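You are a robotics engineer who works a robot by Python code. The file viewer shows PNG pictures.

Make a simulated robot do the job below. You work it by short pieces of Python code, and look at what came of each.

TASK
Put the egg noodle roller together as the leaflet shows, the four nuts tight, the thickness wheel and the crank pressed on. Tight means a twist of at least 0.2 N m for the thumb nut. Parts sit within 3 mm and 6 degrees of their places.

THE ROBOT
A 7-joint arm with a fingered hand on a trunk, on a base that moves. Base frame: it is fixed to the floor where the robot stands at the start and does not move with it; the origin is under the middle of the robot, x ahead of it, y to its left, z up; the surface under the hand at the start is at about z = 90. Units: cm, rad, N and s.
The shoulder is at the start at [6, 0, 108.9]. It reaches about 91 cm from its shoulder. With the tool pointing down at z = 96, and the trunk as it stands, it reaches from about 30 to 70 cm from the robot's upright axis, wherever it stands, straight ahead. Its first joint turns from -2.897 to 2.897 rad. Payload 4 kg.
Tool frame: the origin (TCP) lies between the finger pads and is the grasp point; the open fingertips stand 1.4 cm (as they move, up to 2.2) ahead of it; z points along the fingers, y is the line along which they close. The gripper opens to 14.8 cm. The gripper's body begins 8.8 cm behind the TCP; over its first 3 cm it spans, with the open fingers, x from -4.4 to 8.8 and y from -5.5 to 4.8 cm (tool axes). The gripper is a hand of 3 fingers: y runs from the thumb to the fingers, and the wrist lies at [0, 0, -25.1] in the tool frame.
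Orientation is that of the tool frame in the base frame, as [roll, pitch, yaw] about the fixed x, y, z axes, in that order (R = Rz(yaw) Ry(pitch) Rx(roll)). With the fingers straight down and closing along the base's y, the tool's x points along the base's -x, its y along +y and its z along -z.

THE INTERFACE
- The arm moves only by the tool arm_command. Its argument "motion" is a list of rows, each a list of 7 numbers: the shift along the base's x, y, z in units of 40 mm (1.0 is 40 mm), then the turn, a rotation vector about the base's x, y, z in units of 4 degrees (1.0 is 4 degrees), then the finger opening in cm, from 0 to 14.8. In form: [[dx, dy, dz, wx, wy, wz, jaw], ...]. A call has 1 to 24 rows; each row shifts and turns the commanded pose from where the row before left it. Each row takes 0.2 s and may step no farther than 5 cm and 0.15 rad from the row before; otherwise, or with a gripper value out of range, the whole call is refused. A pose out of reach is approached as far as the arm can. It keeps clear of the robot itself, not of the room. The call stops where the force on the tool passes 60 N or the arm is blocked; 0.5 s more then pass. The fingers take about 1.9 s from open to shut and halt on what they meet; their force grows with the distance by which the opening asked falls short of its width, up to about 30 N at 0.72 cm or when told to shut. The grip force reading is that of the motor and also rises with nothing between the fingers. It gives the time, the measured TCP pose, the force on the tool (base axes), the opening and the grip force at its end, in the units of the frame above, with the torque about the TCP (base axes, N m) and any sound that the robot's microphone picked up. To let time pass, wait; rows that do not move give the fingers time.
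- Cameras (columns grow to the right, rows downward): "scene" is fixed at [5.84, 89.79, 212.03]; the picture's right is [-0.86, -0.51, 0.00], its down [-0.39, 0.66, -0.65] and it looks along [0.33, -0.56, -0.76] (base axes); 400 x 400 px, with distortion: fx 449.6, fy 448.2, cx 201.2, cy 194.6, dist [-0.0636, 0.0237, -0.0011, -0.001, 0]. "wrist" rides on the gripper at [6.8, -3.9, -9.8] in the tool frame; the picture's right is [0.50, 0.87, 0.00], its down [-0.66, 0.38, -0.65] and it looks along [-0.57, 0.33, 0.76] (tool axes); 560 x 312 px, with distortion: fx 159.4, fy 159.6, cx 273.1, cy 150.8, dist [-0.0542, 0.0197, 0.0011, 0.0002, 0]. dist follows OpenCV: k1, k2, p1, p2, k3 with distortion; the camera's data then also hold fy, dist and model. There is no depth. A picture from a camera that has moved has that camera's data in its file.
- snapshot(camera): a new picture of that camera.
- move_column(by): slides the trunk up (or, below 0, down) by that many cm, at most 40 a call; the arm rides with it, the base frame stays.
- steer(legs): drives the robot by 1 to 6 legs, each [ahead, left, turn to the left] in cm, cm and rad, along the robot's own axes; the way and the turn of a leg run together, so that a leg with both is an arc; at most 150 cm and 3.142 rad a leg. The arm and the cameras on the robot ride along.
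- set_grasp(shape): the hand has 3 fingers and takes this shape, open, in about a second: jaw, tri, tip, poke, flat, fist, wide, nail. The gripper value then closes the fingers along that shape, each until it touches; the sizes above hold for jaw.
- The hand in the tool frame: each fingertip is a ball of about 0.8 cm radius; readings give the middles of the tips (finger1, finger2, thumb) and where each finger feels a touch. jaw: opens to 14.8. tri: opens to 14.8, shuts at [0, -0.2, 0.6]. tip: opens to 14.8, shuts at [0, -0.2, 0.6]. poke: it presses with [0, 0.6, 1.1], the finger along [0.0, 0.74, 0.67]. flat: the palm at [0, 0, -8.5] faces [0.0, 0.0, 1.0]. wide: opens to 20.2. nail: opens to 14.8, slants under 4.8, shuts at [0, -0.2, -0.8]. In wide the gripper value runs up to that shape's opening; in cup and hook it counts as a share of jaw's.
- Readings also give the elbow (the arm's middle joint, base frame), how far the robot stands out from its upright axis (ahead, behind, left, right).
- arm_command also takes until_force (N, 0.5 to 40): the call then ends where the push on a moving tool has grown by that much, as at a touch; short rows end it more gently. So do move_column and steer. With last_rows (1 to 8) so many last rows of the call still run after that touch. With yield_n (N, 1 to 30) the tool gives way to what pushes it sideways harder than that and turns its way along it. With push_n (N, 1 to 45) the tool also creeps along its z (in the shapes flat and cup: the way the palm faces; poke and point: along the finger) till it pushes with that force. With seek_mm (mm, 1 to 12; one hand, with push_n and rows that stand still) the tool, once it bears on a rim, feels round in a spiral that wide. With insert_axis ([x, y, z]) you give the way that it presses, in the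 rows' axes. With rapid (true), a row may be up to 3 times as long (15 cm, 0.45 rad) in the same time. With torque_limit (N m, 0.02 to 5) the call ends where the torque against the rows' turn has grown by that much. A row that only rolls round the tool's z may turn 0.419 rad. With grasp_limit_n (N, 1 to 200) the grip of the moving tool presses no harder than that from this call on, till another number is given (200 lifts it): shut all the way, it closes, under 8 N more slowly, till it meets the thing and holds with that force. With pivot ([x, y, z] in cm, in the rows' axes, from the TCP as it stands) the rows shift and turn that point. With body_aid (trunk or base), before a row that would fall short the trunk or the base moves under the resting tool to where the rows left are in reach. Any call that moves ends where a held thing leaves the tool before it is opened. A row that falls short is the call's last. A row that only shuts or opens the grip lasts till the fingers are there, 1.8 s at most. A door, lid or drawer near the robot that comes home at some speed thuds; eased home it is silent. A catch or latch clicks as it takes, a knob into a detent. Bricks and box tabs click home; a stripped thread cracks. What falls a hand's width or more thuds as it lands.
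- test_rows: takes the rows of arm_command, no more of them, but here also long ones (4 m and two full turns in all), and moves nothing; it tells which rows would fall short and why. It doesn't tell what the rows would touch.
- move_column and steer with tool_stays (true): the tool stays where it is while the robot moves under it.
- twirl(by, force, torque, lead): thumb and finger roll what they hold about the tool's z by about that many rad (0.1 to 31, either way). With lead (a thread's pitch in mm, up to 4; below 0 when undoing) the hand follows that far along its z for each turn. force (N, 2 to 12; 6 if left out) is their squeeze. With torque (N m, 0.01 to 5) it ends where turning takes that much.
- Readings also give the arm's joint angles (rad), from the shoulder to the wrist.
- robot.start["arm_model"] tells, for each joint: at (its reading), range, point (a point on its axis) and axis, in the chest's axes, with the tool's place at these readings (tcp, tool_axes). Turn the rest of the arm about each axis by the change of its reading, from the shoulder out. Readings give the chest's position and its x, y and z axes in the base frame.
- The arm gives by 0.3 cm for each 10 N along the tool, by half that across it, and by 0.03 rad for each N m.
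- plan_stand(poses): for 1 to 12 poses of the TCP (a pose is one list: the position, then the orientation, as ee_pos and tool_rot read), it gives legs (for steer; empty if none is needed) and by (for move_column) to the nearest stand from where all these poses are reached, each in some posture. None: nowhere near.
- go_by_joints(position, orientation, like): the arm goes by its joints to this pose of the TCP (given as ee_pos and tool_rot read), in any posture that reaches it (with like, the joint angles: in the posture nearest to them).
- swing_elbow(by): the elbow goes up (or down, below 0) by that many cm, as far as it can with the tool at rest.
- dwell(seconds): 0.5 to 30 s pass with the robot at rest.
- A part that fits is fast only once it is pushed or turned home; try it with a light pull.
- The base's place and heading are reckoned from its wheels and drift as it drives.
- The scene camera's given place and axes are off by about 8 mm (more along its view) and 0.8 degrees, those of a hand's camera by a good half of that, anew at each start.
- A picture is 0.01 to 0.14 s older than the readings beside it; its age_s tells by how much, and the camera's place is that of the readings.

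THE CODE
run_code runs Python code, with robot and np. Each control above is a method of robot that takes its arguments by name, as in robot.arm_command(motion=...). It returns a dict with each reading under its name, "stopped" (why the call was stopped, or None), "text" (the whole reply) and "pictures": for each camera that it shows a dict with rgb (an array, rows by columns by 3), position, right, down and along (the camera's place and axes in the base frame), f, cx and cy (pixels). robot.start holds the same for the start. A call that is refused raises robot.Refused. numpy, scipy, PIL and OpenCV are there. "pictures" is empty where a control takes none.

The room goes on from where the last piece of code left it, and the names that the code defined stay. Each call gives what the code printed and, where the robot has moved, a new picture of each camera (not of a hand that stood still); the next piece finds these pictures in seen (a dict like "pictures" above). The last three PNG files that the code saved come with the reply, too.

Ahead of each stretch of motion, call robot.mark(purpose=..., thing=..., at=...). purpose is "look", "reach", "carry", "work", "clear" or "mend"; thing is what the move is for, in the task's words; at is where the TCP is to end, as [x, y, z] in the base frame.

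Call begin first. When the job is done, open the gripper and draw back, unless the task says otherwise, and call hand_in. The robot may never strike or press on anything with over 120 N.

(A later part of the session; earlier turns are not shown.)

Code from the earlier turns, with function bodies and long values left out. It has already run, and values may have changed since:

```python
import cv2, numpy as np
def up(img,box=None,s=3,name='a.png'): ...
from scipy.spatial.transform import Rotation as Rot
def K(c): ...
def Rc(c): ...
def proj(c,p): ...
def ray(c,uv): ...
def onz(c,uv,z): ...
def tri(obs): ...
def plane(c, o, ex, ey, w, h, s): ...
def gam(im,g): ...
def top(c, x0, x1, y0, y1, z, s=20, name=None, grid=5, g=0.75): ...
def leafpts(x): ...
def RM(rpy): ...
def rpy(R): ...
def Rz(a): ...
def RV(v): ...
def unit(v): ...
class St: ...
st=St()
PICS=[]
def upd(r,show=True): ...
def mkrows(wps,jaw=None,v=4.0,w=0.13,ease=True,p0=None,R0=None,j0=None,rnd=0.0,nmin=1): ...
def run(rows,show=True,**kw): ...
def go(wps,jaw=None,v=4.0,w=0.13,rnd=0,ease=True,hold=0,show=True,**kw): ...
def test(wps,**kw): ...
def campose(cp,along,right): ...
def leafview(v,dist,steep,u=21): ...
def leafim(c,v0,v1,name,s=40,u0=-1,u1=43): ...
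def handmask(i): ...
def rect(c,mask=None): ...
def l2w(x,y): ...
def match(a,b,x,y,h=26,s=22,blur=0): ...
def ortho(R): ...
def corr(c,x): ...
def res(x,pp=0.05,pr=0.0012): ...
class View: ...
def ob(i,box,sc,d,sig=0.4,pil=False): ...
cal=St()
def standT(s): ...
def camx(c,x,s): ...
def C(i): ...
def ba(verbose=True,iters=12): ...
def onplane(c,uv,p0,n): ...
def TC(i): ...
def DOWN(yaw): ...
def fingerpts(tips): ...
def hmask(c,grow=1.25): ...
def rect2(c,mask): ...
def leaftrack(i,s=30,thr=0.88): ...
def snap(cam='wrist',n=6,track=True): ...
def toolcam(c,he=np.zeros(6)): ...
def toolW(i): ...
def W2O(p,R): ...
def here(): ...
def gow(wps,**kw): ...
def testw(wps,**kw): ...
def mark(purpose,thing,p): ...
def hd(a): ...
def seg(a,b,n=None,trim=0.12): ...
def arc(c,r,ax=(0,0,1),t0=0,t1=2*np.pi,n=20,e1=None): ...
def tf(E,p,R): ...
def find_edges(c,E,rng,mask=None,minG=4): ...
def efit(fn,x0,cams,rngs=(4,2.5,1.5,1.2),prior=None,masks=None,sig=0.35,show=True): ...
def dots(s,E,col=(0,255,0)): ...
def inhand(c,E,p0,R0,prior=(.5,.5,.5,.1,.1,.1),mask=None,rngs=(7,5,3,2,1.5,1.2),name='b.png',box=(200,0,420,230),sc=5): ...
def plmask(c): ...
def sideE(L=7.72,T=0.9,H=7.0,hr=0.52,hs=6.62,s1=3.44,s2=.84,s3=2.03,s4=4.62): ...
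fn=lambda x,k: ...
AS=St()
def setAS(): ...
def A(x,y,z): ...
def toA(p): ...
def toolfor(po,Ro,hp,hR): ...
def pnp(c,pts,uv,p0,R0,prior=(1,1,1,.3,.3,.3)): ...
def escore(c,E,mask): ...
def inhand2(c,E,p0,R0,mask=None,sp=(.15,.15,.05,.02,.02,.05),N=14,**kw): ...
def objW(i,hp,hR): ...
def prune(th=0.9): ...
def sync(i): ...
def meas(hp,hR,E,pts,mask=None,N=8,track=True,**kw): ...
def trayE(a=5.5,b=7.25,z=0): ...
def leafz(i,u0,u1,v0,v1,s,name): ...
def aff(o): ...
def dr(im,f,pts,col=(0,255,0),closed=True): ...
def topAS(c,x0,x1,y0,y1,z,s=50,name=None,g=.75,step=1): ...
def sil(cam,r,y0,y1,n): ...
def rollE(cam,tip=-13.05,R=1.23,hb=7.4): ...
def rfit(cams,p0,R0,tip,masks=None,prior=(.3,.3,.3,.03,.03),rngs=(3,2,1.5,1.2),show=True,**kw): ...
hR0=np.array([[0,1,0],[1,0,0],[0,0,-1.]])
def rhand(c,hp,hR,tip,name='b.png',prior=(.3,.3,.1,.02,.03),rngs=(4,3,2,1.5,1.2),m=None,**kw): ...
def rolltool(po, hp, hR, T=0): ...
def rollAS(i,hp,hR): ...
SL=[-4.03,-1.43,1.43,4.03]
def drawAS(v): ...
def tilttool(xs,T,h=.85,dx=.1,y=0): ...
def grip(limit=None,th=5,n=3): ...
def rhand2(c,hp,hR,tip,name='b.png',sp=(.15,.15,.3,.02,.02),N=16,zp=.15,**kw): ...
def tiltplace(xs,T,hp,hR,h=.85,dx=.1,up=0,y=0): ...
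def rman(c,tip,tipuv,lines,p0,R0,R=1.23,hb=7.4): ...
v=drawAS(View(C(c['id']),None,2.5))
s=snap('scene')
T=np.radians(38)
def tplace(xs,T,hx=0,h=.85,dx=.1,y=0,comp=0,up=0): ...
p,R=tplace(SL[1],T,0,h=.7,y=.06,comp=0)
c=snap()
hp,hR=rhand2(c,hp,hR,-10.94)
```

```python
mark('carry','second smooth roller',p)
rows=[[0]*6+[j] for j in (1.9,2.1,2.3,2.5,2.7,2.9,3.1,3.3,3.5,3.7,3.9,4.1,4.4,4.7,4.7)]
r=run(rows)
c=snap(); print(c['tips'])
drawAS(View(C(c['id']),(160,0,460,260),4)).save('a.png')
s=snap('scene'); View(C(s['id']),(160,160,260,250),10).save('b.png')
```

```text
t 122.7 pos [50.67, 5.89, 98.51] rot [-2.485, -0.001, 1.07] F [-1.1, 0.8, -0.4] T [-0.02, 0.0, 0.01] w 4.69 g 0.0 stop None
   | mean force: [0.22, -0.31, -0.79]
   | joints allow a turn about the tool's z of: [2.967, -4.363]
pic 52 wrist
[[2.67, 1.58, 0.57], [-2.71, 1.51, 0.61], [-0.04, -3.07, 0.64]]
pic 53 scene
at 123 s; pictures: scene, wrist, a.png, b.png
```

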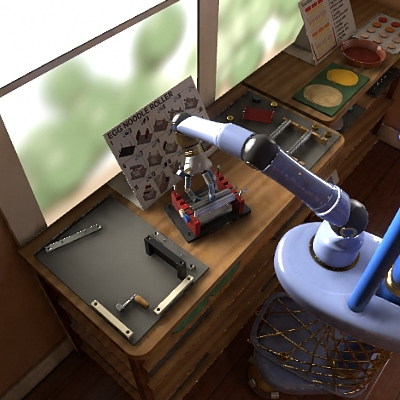

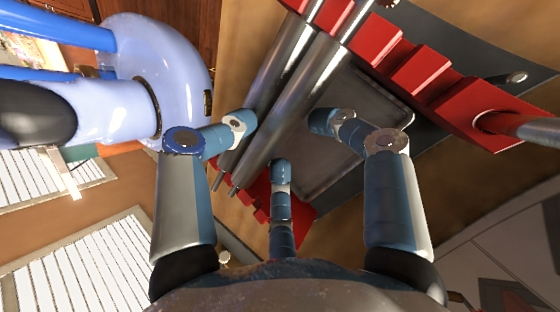

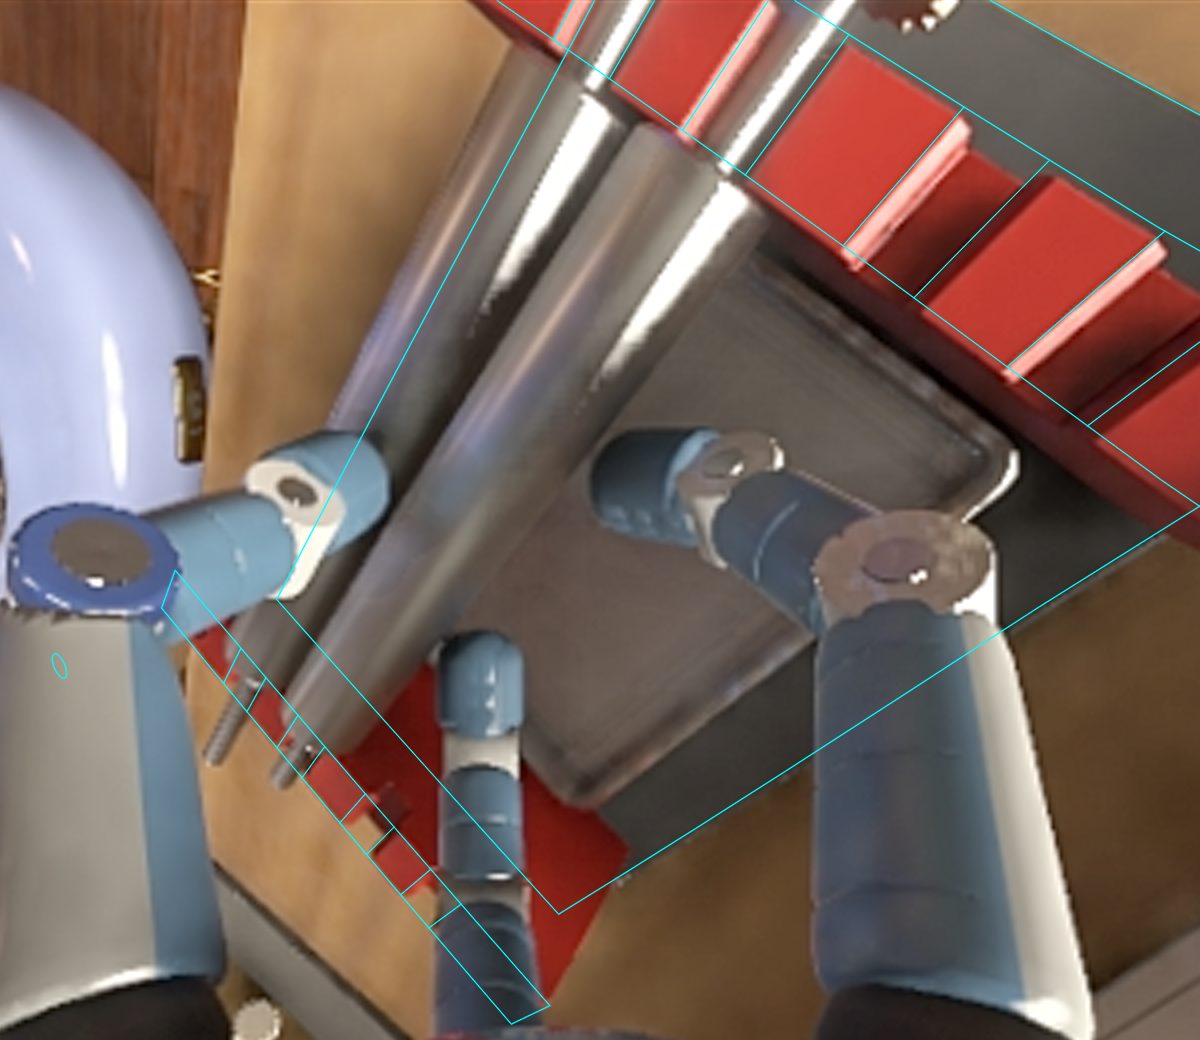

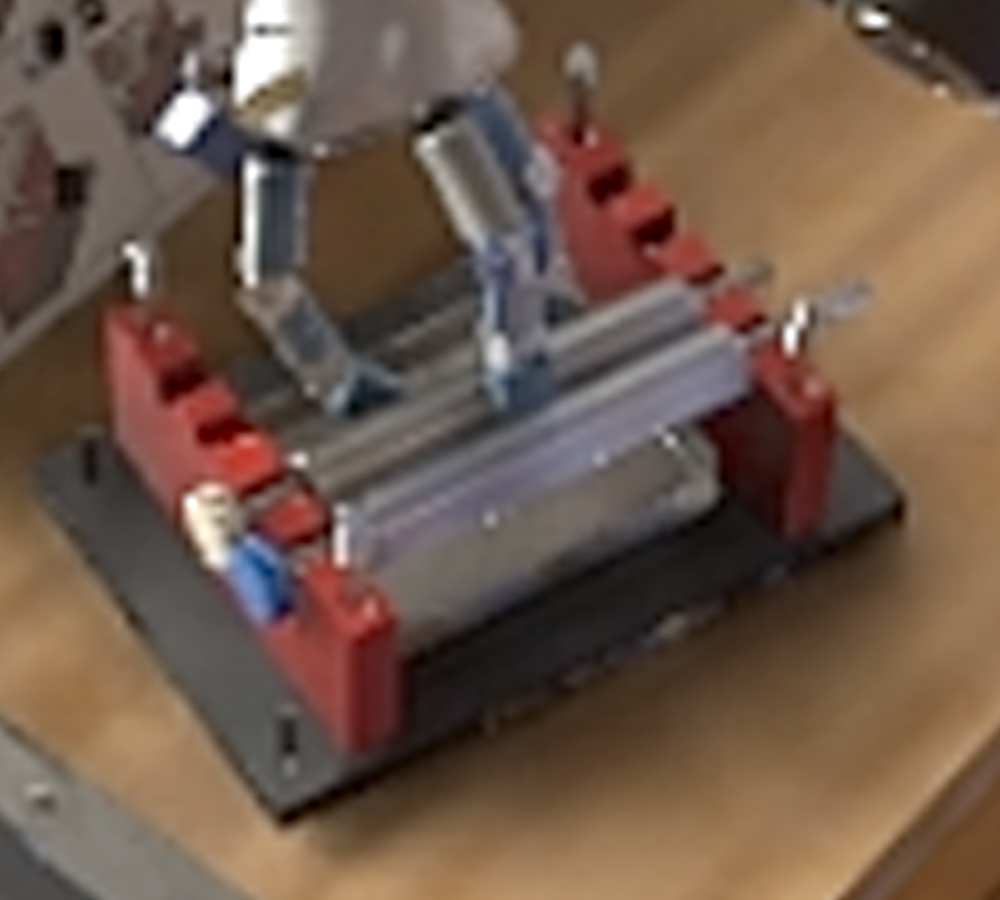

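```python
hd_=hd(1.403)
ctr={k:np.array(cal.X[k+'g'])-10.5*hd_ for k in('C1','C2')}
print(ctr)
p0,R0=here()
Rg=DOWN(1.403)
def cgrasp(cen,a=1.403,off=.6,z=93.08):
    R=DOWN(a); p=np.array(cen)+off*hd(a)+.76*R[:,1]; p[2]=z; return p,R
pg,Rg=cgrasp(ctr['C1'])
w1=p0-4*R0[:,2]
Rm=RV(.35*Rot.from_matrix(Rg@R0.T).as_rotvec())@R0
w2=w1+np.array([0,-2,7.])
wps=[(w1,R0,4.7),(w2,Rm,4.6),(pg+[3,8,14],Rg,4.4),(pg+[0,0,5.5],Rg,4.4)]
print(testw(wps))
mark('clear','second smooth roller',w2)
r=gow(wps[:2],v=3.5,rnd=1.5)
c=snap()
drawAS(View(C(c['id']),(130,0,460,260),4)).save('a.png')
```

```text
{'C1': array([ 35.29469925, -38.98715749,  93.35623252]), 'C2': array([ 45.10469852, -40.60388117,  93.3537429 ])}
every row is in reach
fingertips at the last pose, as now bent (base frame): [[38.2, -35.9, 98.1], [37.2, -41.2, 98.1], [33.2, -37.8, 98.1]]
None
t 124.1 pos [52.69, 2.78, 108.74] rot [-2.712, -0.026, 1.179] F [0.3, -0.2, 0.5] T [0.0, 0.0, 0.0] w 4.72 g 0.0 stop None
   | joints allow a turn about the tool's z of: [3.142, -3.316]
pic 54 wrist
at 124 s; pictures: scene, wrist, a.png
```

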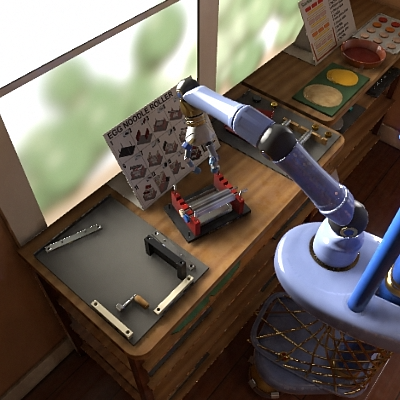

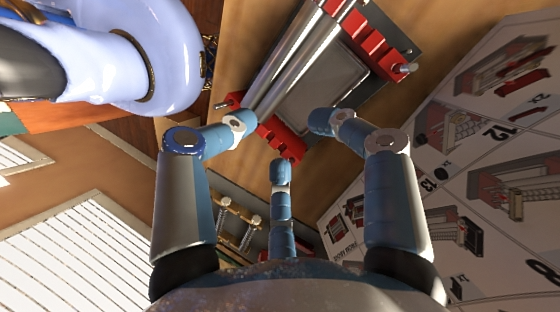

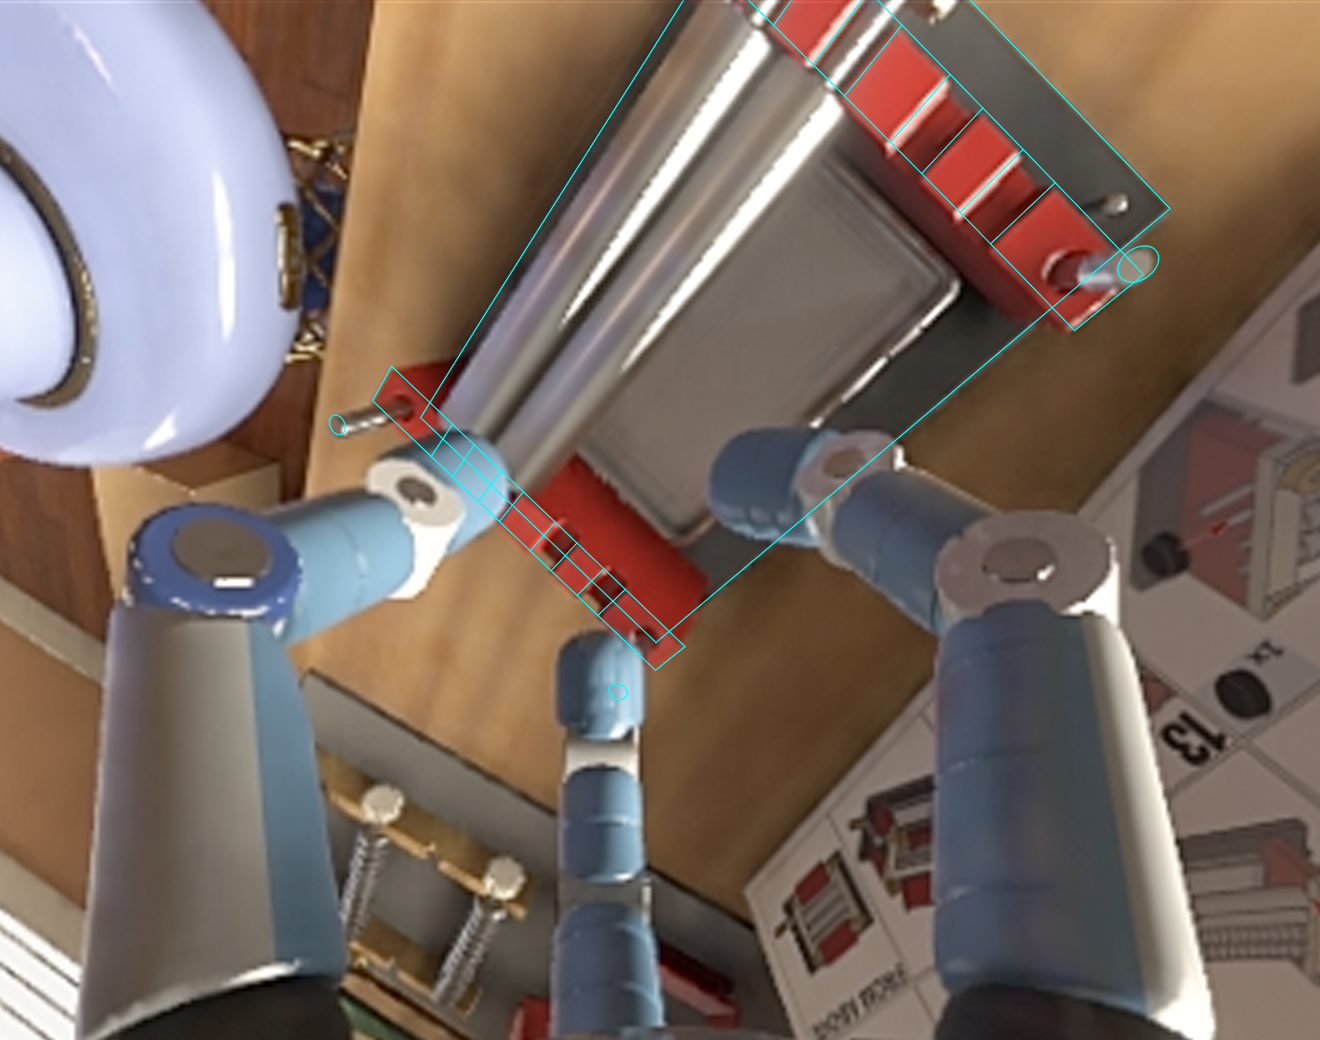

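```python
leaftrack(54); ba(False,iters=6); prune(); setAS()
cams=[C(52),C(54)]; ms=[hmask(PICS[52]),hmask(PICS[54])]
for xs,tip in((SL[0],-13.05),(SL[1],-10.94)):
    po,Ro,E=rfit(cams,A(xs,0,6.05),AS.R,tip,ms,rngs=(2.5,2,1.5,1.2))
    print(toA(po+8.5*Ro[:,1]).round(2),toA(po).round(2),toA(po-8.5*Ro[:,1]).round(2))
sync(54)
mark('reach','grooved cutter',pg)
r=gow([(pg+[3,8,13],Rg,4.4),(pg+[0,0,5.5],Rg,4.4)],v=4.5,rnd=3)
c=snap()
cc=C(c['id']); v=View(cc,(140,0,460,260),4)
Rr=Rz(1.403-np.pi/2)
for k in ctr: v.dots(tf(rollE(Rr.T@(cc['position']-ctr[k]),-9.7),ctr[k],Rr))
v.save('a.png')
```

```text
leaf 54 15 [0.32 0.18]
he [-0.5502  0.1211 -0.1475 -0.0042 -0.0064 -0.0065] sd [0.0191 0.0332 0.0336 0.0005 0.0006 0.0005]
sc [ 0.1543  0.2454  0.0901 -0.0016  0.0147 -0.0002] chi 304.3 1572 prior 113.9 tips [ 2.2  1.  -2.2  0.2 -1.2 -1.3 -0.6 -0.4 -1.1  1.3 -0.7 -1.8]
{1: array([-0.311 , -0.0562,  0.0017]), 2: array([-0.2803, -0.1094,  0.0039])}
pruned 0
AS [50.492  5.652 91.672] -0.4938 hx 6.622 hy 8.514 top 102.21
fit [-0.2157 -0.0019  0.0335 -0.0546  0.0268] sd [0.015 0.013 0.044 0.008 0.003] n 146 med px 0.31
[-4.45  8.38  5.62] [-4.22 -0.1   6.08] [-3.99 -8.59  6.55]
fit [-0.187   0.159  -0.2388 -0.0163  0.0082] sd [0.008 0.009 0.03  0.004 0.002] n 177 med px 0.17
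[-1.74  8.55  5.67] [-1.67  0.05  5.81] [-1.6  -8.45  5.95]
t 127.1 pos [36.46, -38.25, 98.63] rot [-3.139, -0.001, 1.399] F [-0.2, 0.3, 0.5] T [-0.02, -0.02, 0.02] w 4.52 g 0.1 stop None
   | joints allow a turn about the tool's z of: [4.538, -2.269]
pic 55 wrist
at 127 s; pictures: scene, wrist, a.png
```

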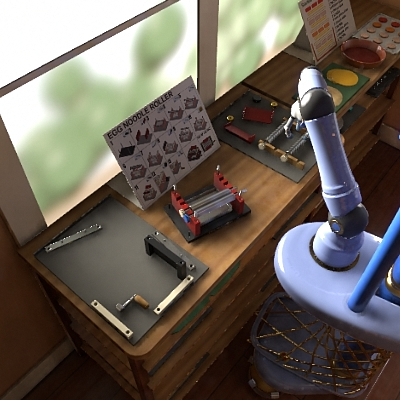

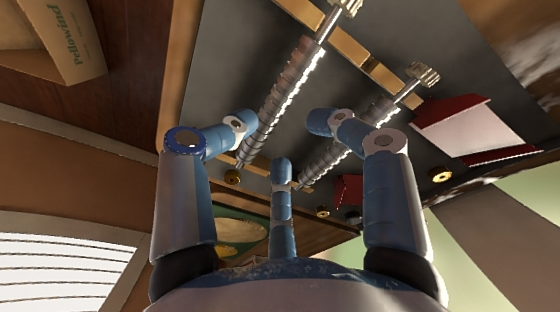

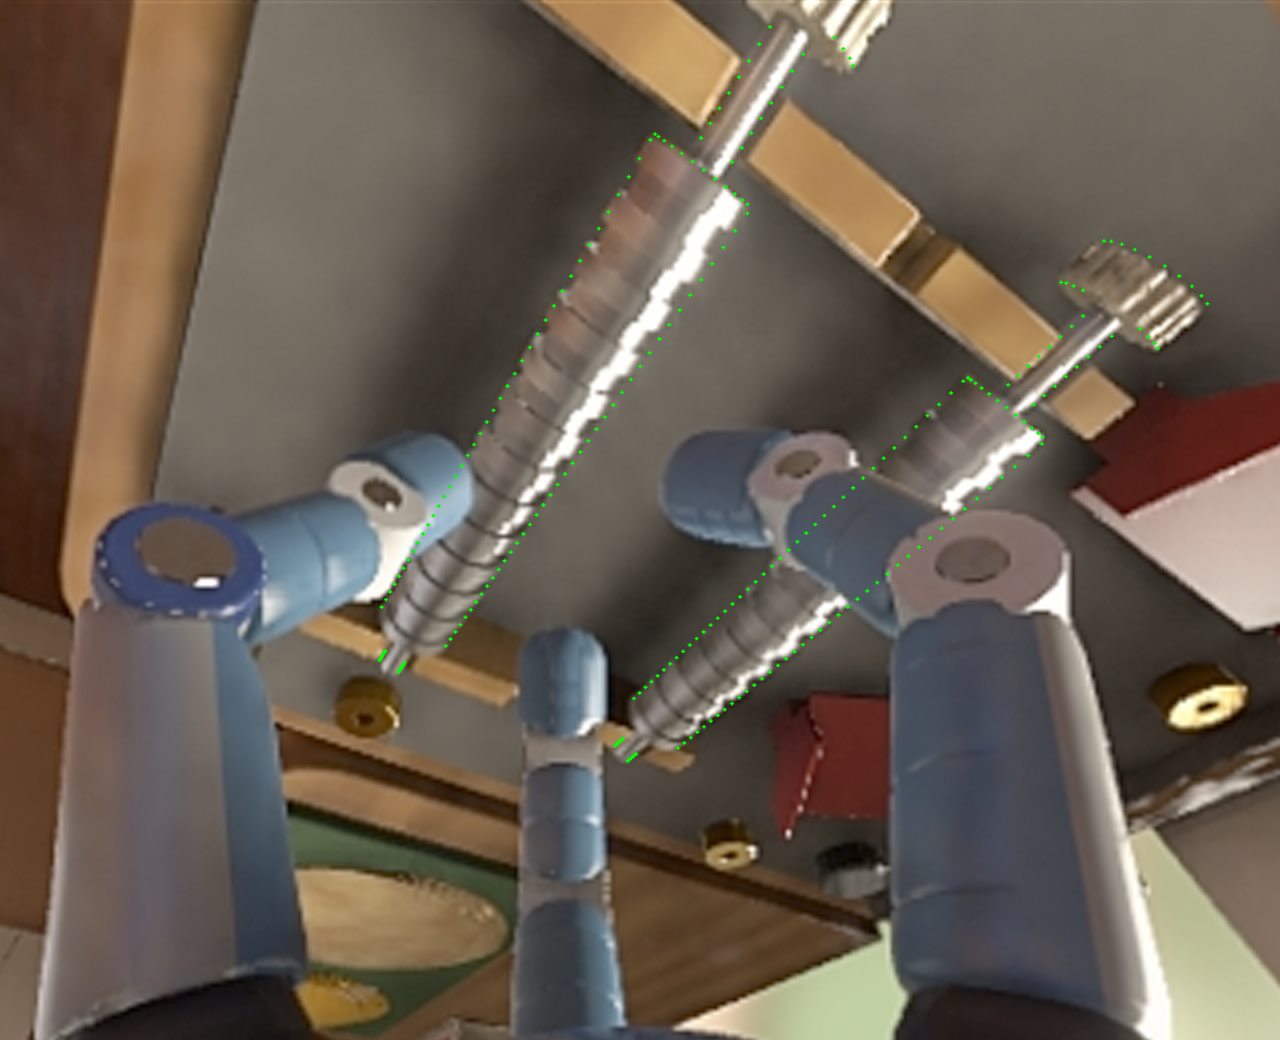

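```python
po,Ro,E=rfit([cc],ctr['C1'],Rr,-9.7,[hmask(c)],prior=(.2,.2,.03,.005,.01),rngs=(2.5,2,1.5,1.2),R=1.2)
print(po,Ro[:,1])
sync(55)
pg,Rg=cgrasp(po)
r=gow([(pg,Rg,4.4)],v=2.0,until_force=8)
if not r['stopped']:
    r=run([[0]*6+[3.0],[0]*6+[0],[0]*6+[0]],grasp_limit_n=12); print(r['fingertips'])
    if r['gripper_force']<8: grip(12,8)
c=snap()
View(TC(c),(160,0,420,240),5).save('a.png')
```

```text
fit [-0.0683 -0.0085 -0.0151 -0.002   0.002 ] sd [0.01  0.007 0.027 0.004 0.001] n 88 med px 0.45
[ 35.22640435 -38.99566924  93.34114655] [ 0.16502554  0.98628725 -0.00200701]
t 129.8 pos [36.16, -38.47, 93.0] rot [-3.139, 0.001, 1.399] F [0.7, 0.9, 0.4] T [-0.01, 0.0, 0.01] w 4.52 g 0.0 stop None
   | joints allow a turn about the tool's z of: [4.538, -2.967]
t 131.8 pos [36.2, -38.5, 93.0] rot [-3.141, 0.001, 1.399] F [-0.2, 0.5, -0.5] T [0.01, -0.01, 0.02] w 2.93 g 12.5 stop None
   | mean force: [-0.11, 0.18, 0.02]
   | touch: [[0.94, 0.36, -0.07], [-0.9, 0.47, -0.04], [-0.03, -1.81, 0.11]]
   | joints allow a turn about the tool's z of: [4.538, -2.967]
[[0.89, 0.89, 0.14], [-0.94, 1.0, 0.12], [-0.01, -2.16, 0.48]]
pic 56 wrist
at 132 s; pictures: scene, wrist, a.png
```

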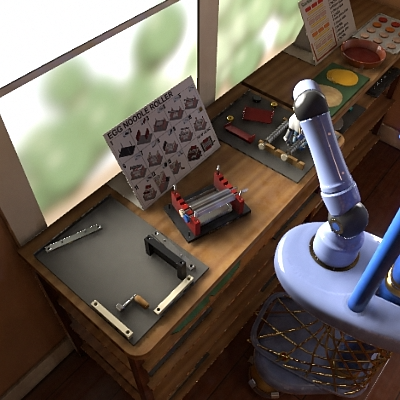

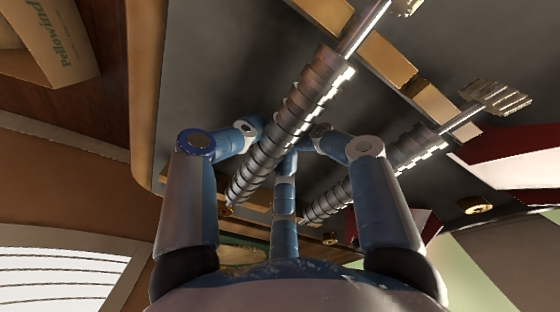

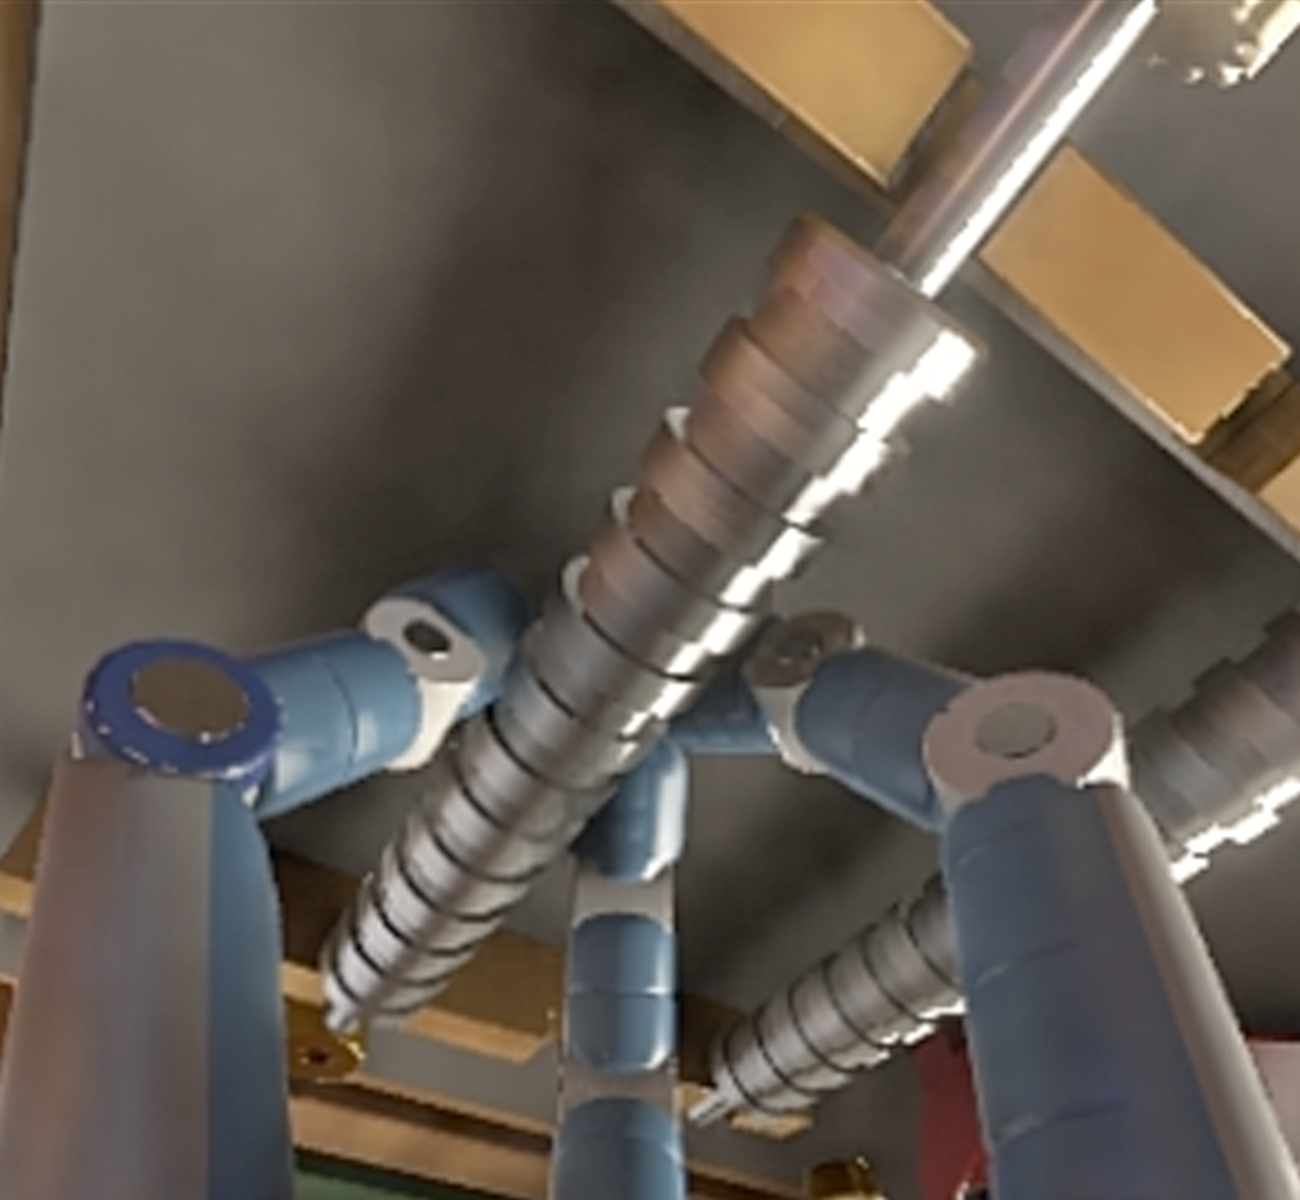

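```python
p0,R0=here()
mark('carry','grooved cutter',A(SL[2],0,12))
r=gow([(p0+[0,0,5],R0,0)],v=2.0,hold=2)
print(r['fingertips'])
c=snap()
hp=np.array([-.6,-.7,-.6]); hR=hR0.copy(); print(hR0)
hp,hR=rhand2(c,hp,hR,-9.7,R=1.2,zp=.3)
```

```text
t 133.9 pos [36.38, -38.28, 98.1] rot [-3.141, 0.001, 1.399] F [-0.1, -0.1, -3.2] T [0.01, 0.02, -0.02] w 2.9 g 12.1 stop None
   | mean force: [0.2, -0.06, -2.98]
   | touch: [[0.98, 0.39, -0.1], [-0.86, 0.37, -0.09], [0.0, -1.8, -0.02]]
   | joints allow a turn about the tool's z of: [4.538, -2.967]
[[0.89, 0.89, 0.14], [-0.84, 0.87, 0.19], [-0.01, -2.16, 0.48]]
pic 57 wrist
[[ 0.  1.  0.]
 [ 1.  0.  0.]
 [ 0.  0. -1.]]
score 54.1 138 inhand [-0.459 -0.635 -0.14 ] axis [ 0.998  -0.0094 -0.0619]
at 134 s; pictures: scene, wrist, b.png
```

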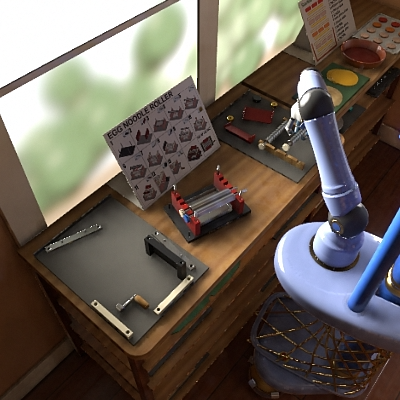

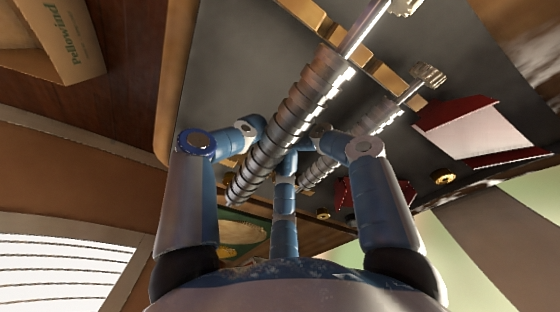

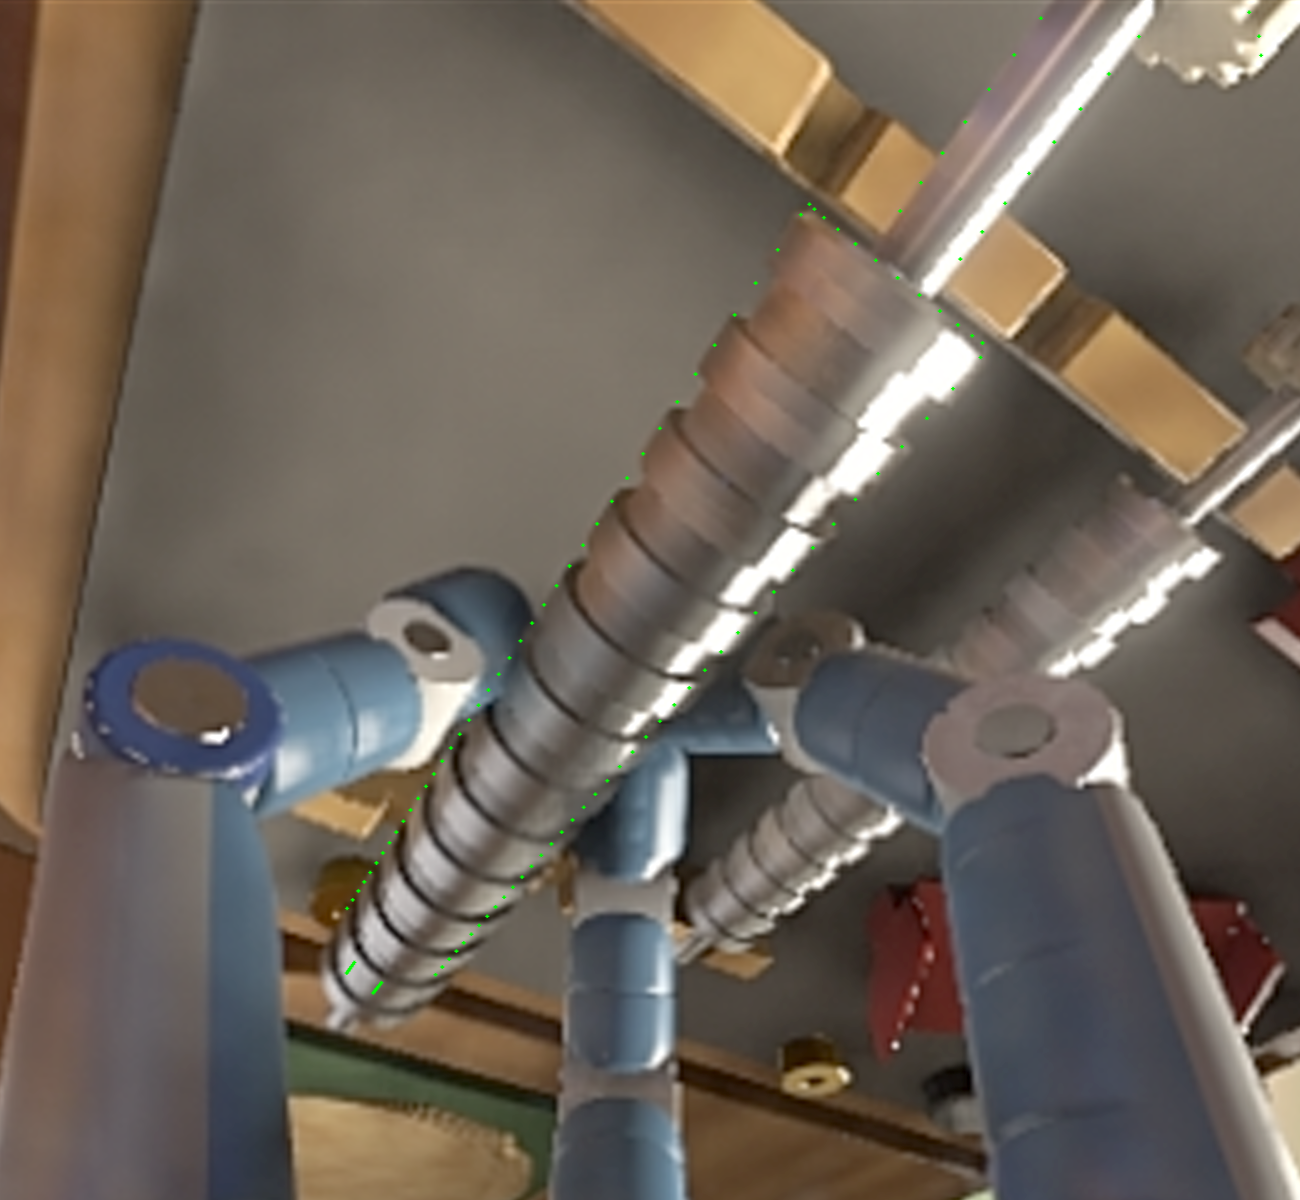

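```python
f=lambda x,y:np.array([160+x/5,y/5])
hp,hR=rman(c,-9.7,f(337,1025),np.array([f(805,212),f(985,350),f(322,962),f(420,1008)]),np.array([-.6,-.7,-.6]),hR0,R=1.2)
print(hp,hR[:,1])
hp,hR=rhand(c,hp,hR,-9.7,R=1.2,rngs=(1.5,1.2),prior=(.1,.1,.1,.01,.01))
p,R=toolW(56); print(R.T@(po-p))
```

```text
[-0.3 -0.3  0.   0.2  0.5 -2.9 -0.7  1.5  0.2  0.6]
[-0.54874731 -0.72678686 -0.60649624] [0.99997875 0.00466436 0.00455508]
fit [ 0.0168  0.014   0.0519  0.0015 -0.0003] sd [0.006 0.014 0.034 0.004 0.002] n 113 med px 0.57
inhand [-0.532 -0.713 -0.555] axis [1.    0.005 0.003]
[-0.55791478 -0.79082409 -0.26496359]
at 134 s; pictures: b.png
```

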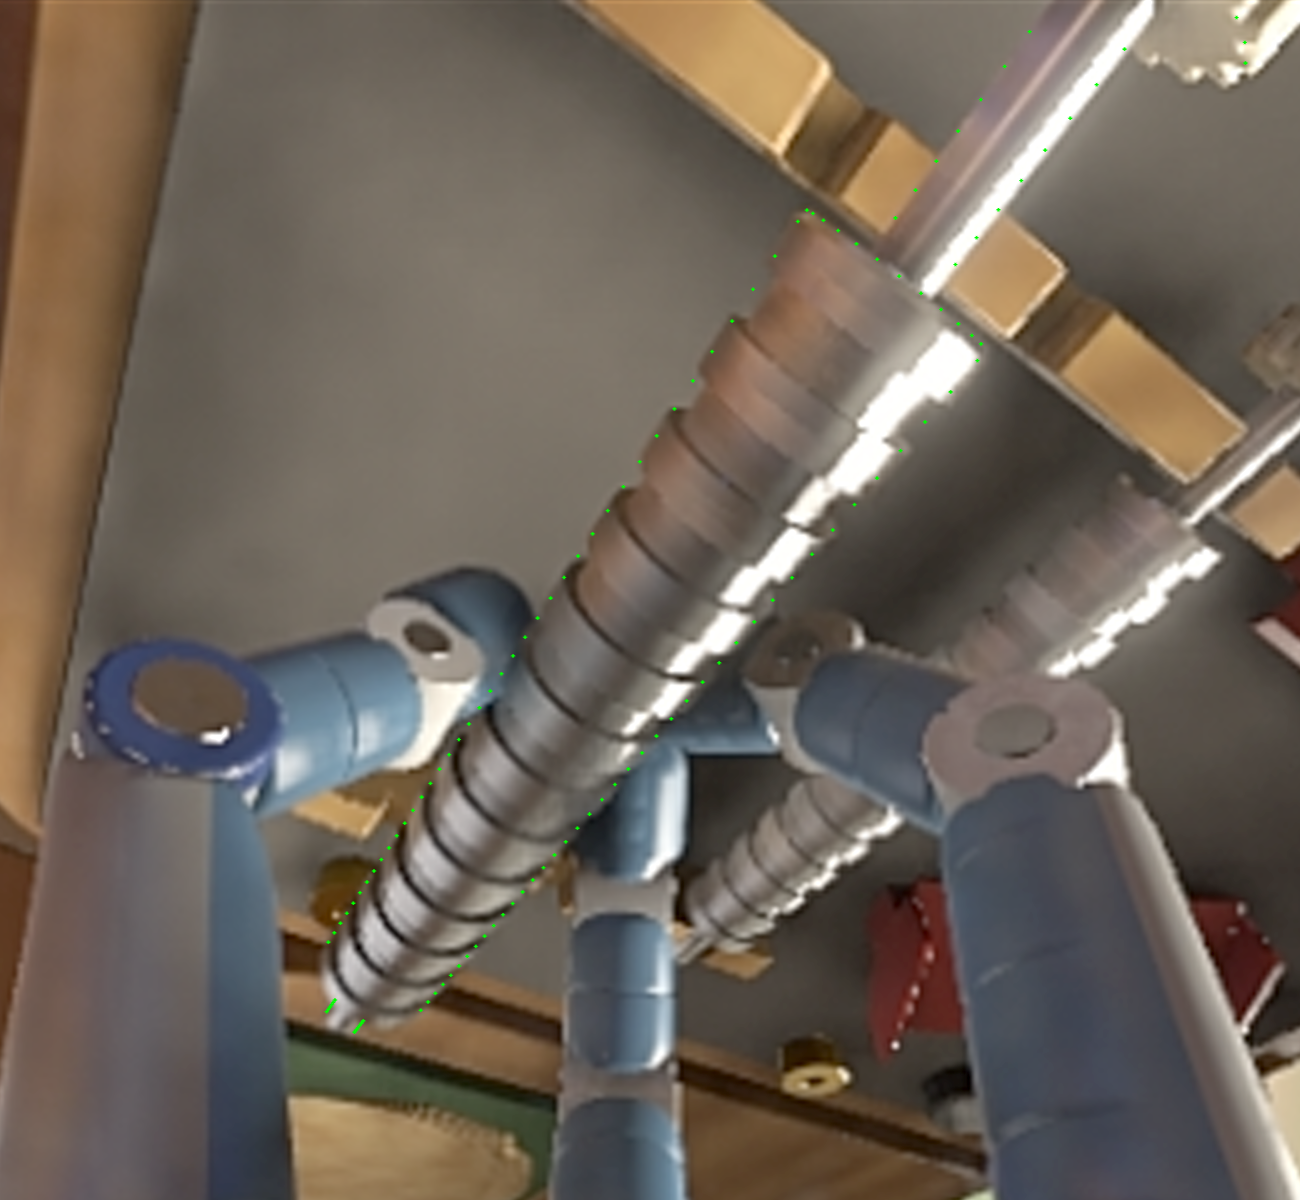

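```python
sync(57)
p0,R0=here()
p,R=tplace(SL[2],T,hp[0],h=.5,dx=0,y=0)
Rm=RV(.35*Rot.from_matrix(R@R0.T).as_rotvec())@R0
wps=[(p0+[3,9,8],Rm),(p+[-1.5,-4,9],R),(p+[0,0,2.5],R)]
testw(wps)
mark('carry','grooved cutter',p)
r=gow(wps,v=4.0,w=.11,rnd=3)
c=snap(); print(c['tips'])
hp2,hR2=rhand(c,hp,hR,-9.7,R=1.2,rngs=(2,1.5,1.2),prior=(.1,.1,.1,.01,.01))
rollAS(c['id'],hp2,hR2)
drawAS(View(C(c['id']),(160,0,460,260),4)).save('a.png')
```

```text
every row is in reach
fingertips at the last pose, as now bent (base frame): [[54.1, 5.6, 100.0], [53.2, 4.0, 100.0], [51.3, 6.1, 101.6]]
t 137.4 pos [52.89, 5.01, 100.58] rot [-2.48, -0.004, 1.075] F [0.6, 0.1, -2.7] T [0.07, 0.0, 0.05] w 1.65 g 11.8 stop None
   | touch: [[2.51, 0.8, -1.73], [-2.37, 0.82, -1.3], [0.0, -1.27, -1.08]]
   | joints allow a turn about the tool's z of: [2.793, -4.189]
pic 58 wrist
[[0.59, 0.39, 0.09], [-0.65, 0.54, 0.12], [-0.02, -1.02, 0.36]]
fit [-0.0036 -0.0248  0.2386  0.0324 -0.0097] sd [0.007 0.017 0.038 0.004 0.002] n 82 med px 0.58
inhand [-0.536 -0.738 -0.316] axis [ 0.9995  0.0147 -0.0294]
roller ends in AS [1.9  8.27 9.81] [ 1.41 -8.72  9.51] mid [ 1.65 -0.22  9.66]
at 137 s; pictures: scene, wrist, b.png, a.png
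```

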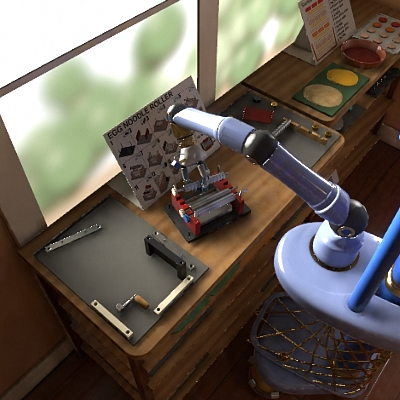

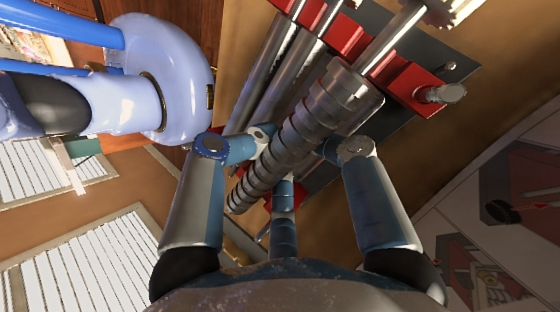

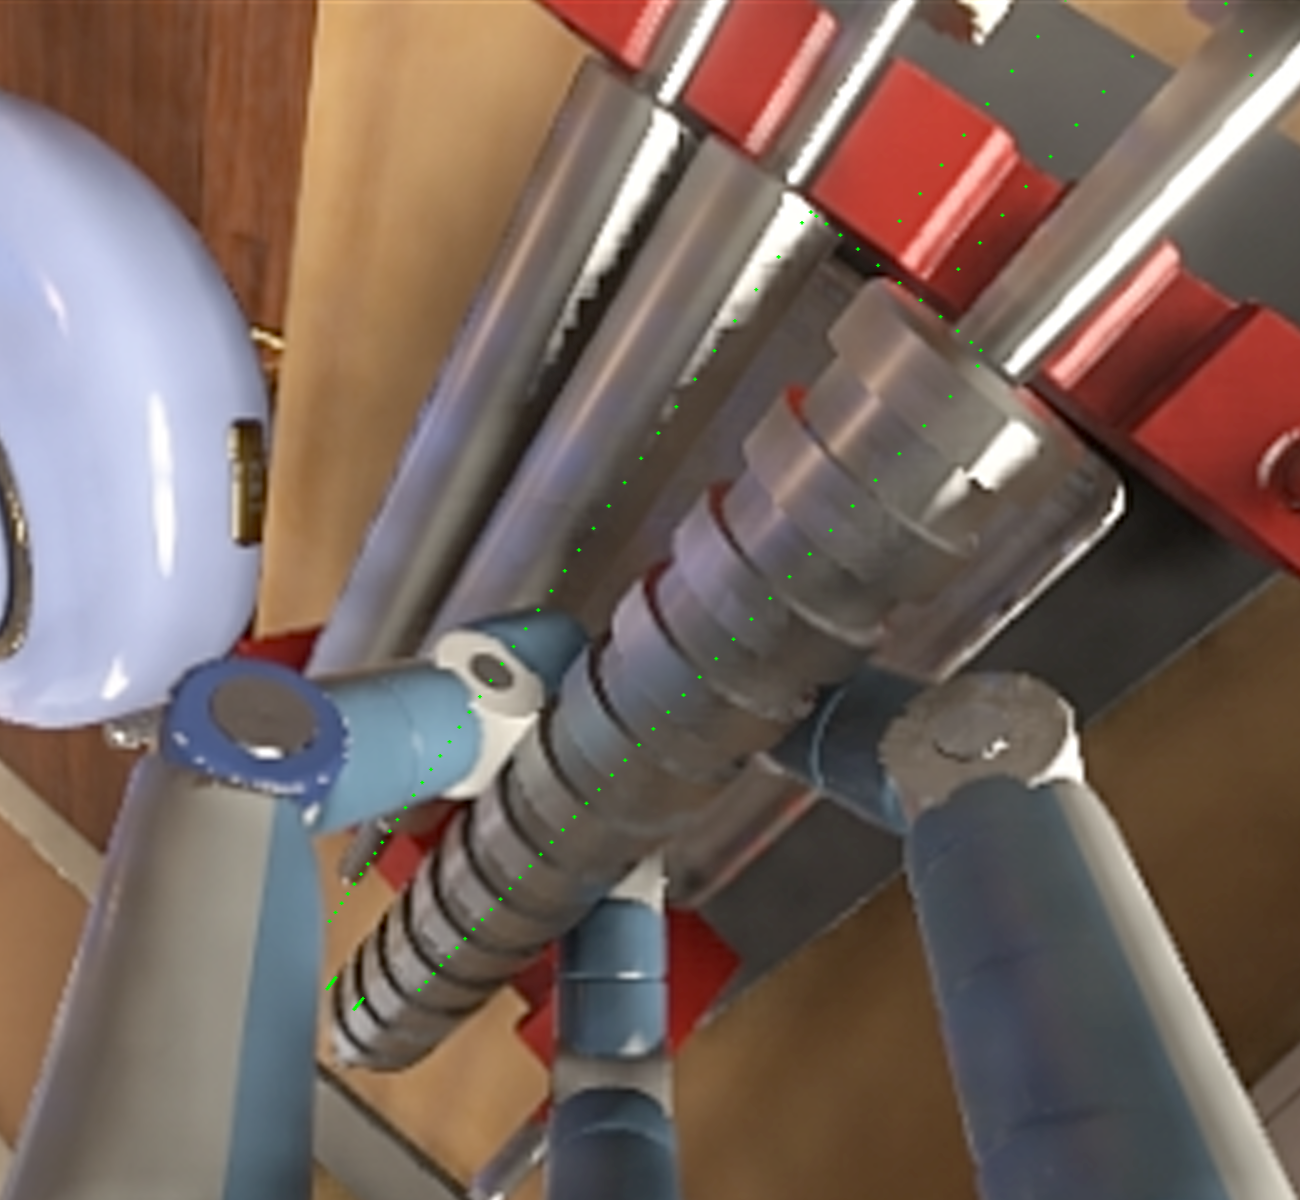

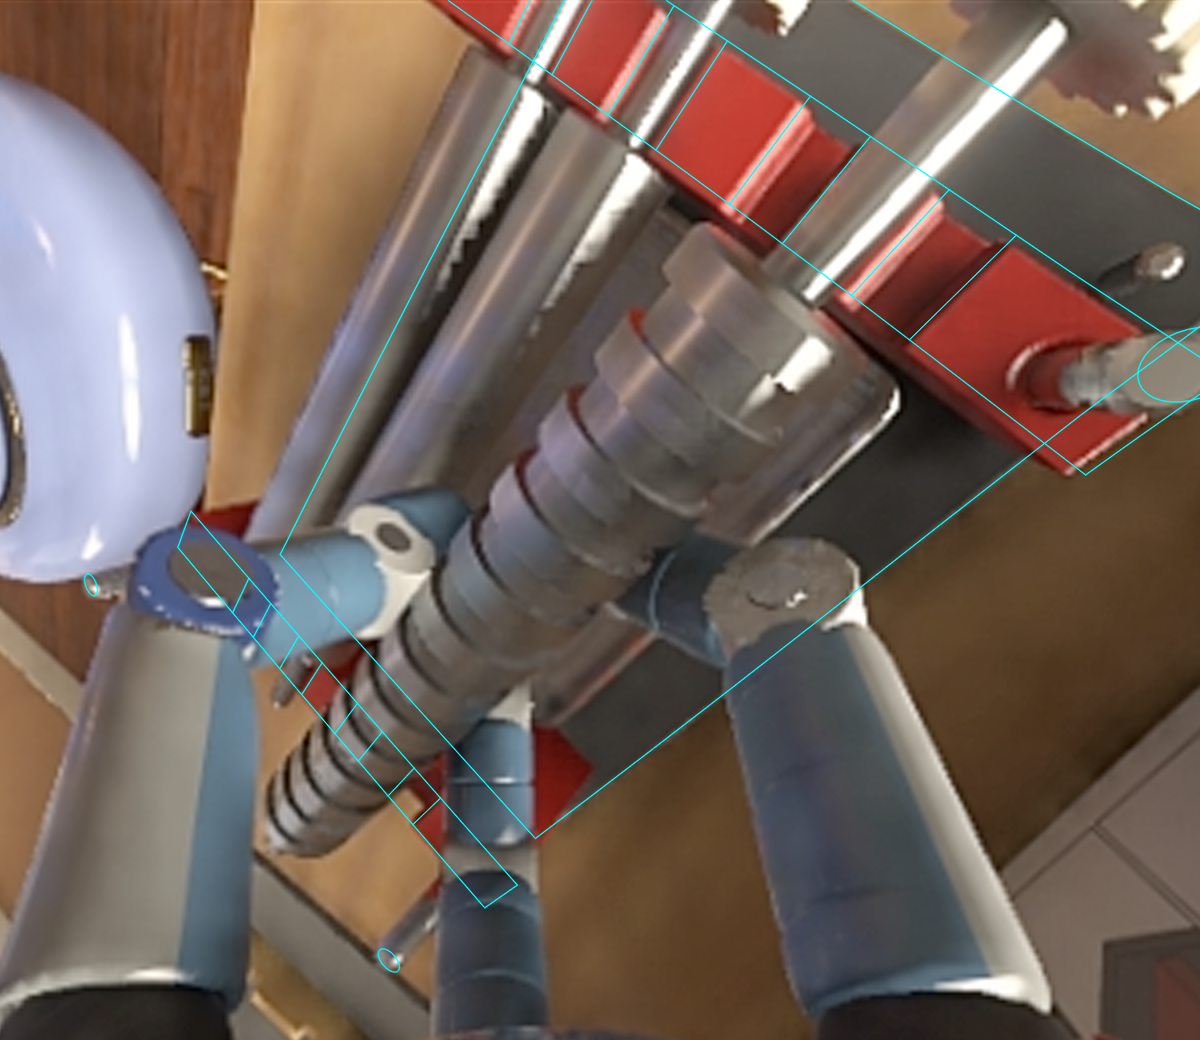

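```python
hp2,hR2=rman(c,-9.7,f(338,1062),np.array([f(884,277),f(1092,445),f(332,1010),f(425,1055)]),np.array([-.6,-.5,-1.9]),hR0,R=1.2)
print(hp2,hR2[:,1])
hp2,hR2=rhand(c,hp2,hR2,-9.7,R=1.2,rngs=(2,1.5,1.2),prior=(.1,.1,.1,.01,.01),name=None)
tc=TC(c); E=tf(rollE(hR2.T@(tc['position']-hp2),-9.7,R=1.2),hp2,hR2)
View(tc,(200,0,480,230),5).dots(E).save('b.png')
rollAS(c['id'],hp2,hR2)
```

```text
[ 0.3 -0.6 -0.7  0.4 -0.3 -4.7 -1.8  2.8  1.   0.8]
[-0.6164461  -0.33524432 -1.94328657] [ 0.99858     0.01788232 -0.05018165]
fit [ 0.0149 -0.0636 -0.056   0.0041  0.0016] sd [0.005 0.013 0.022 0.003 0.002] n 111 med px 0.37
inhand [-0.602 -0.399 -1.999] axis [ 0.9984  0.0163 -0.0543]
roller ends in AS [ 3.34  8.19 11.09] [ 2.57 -8.78 10.47] mid [ 2.95 -0.29 10.78]
at 137 s; pictures: b.png
```

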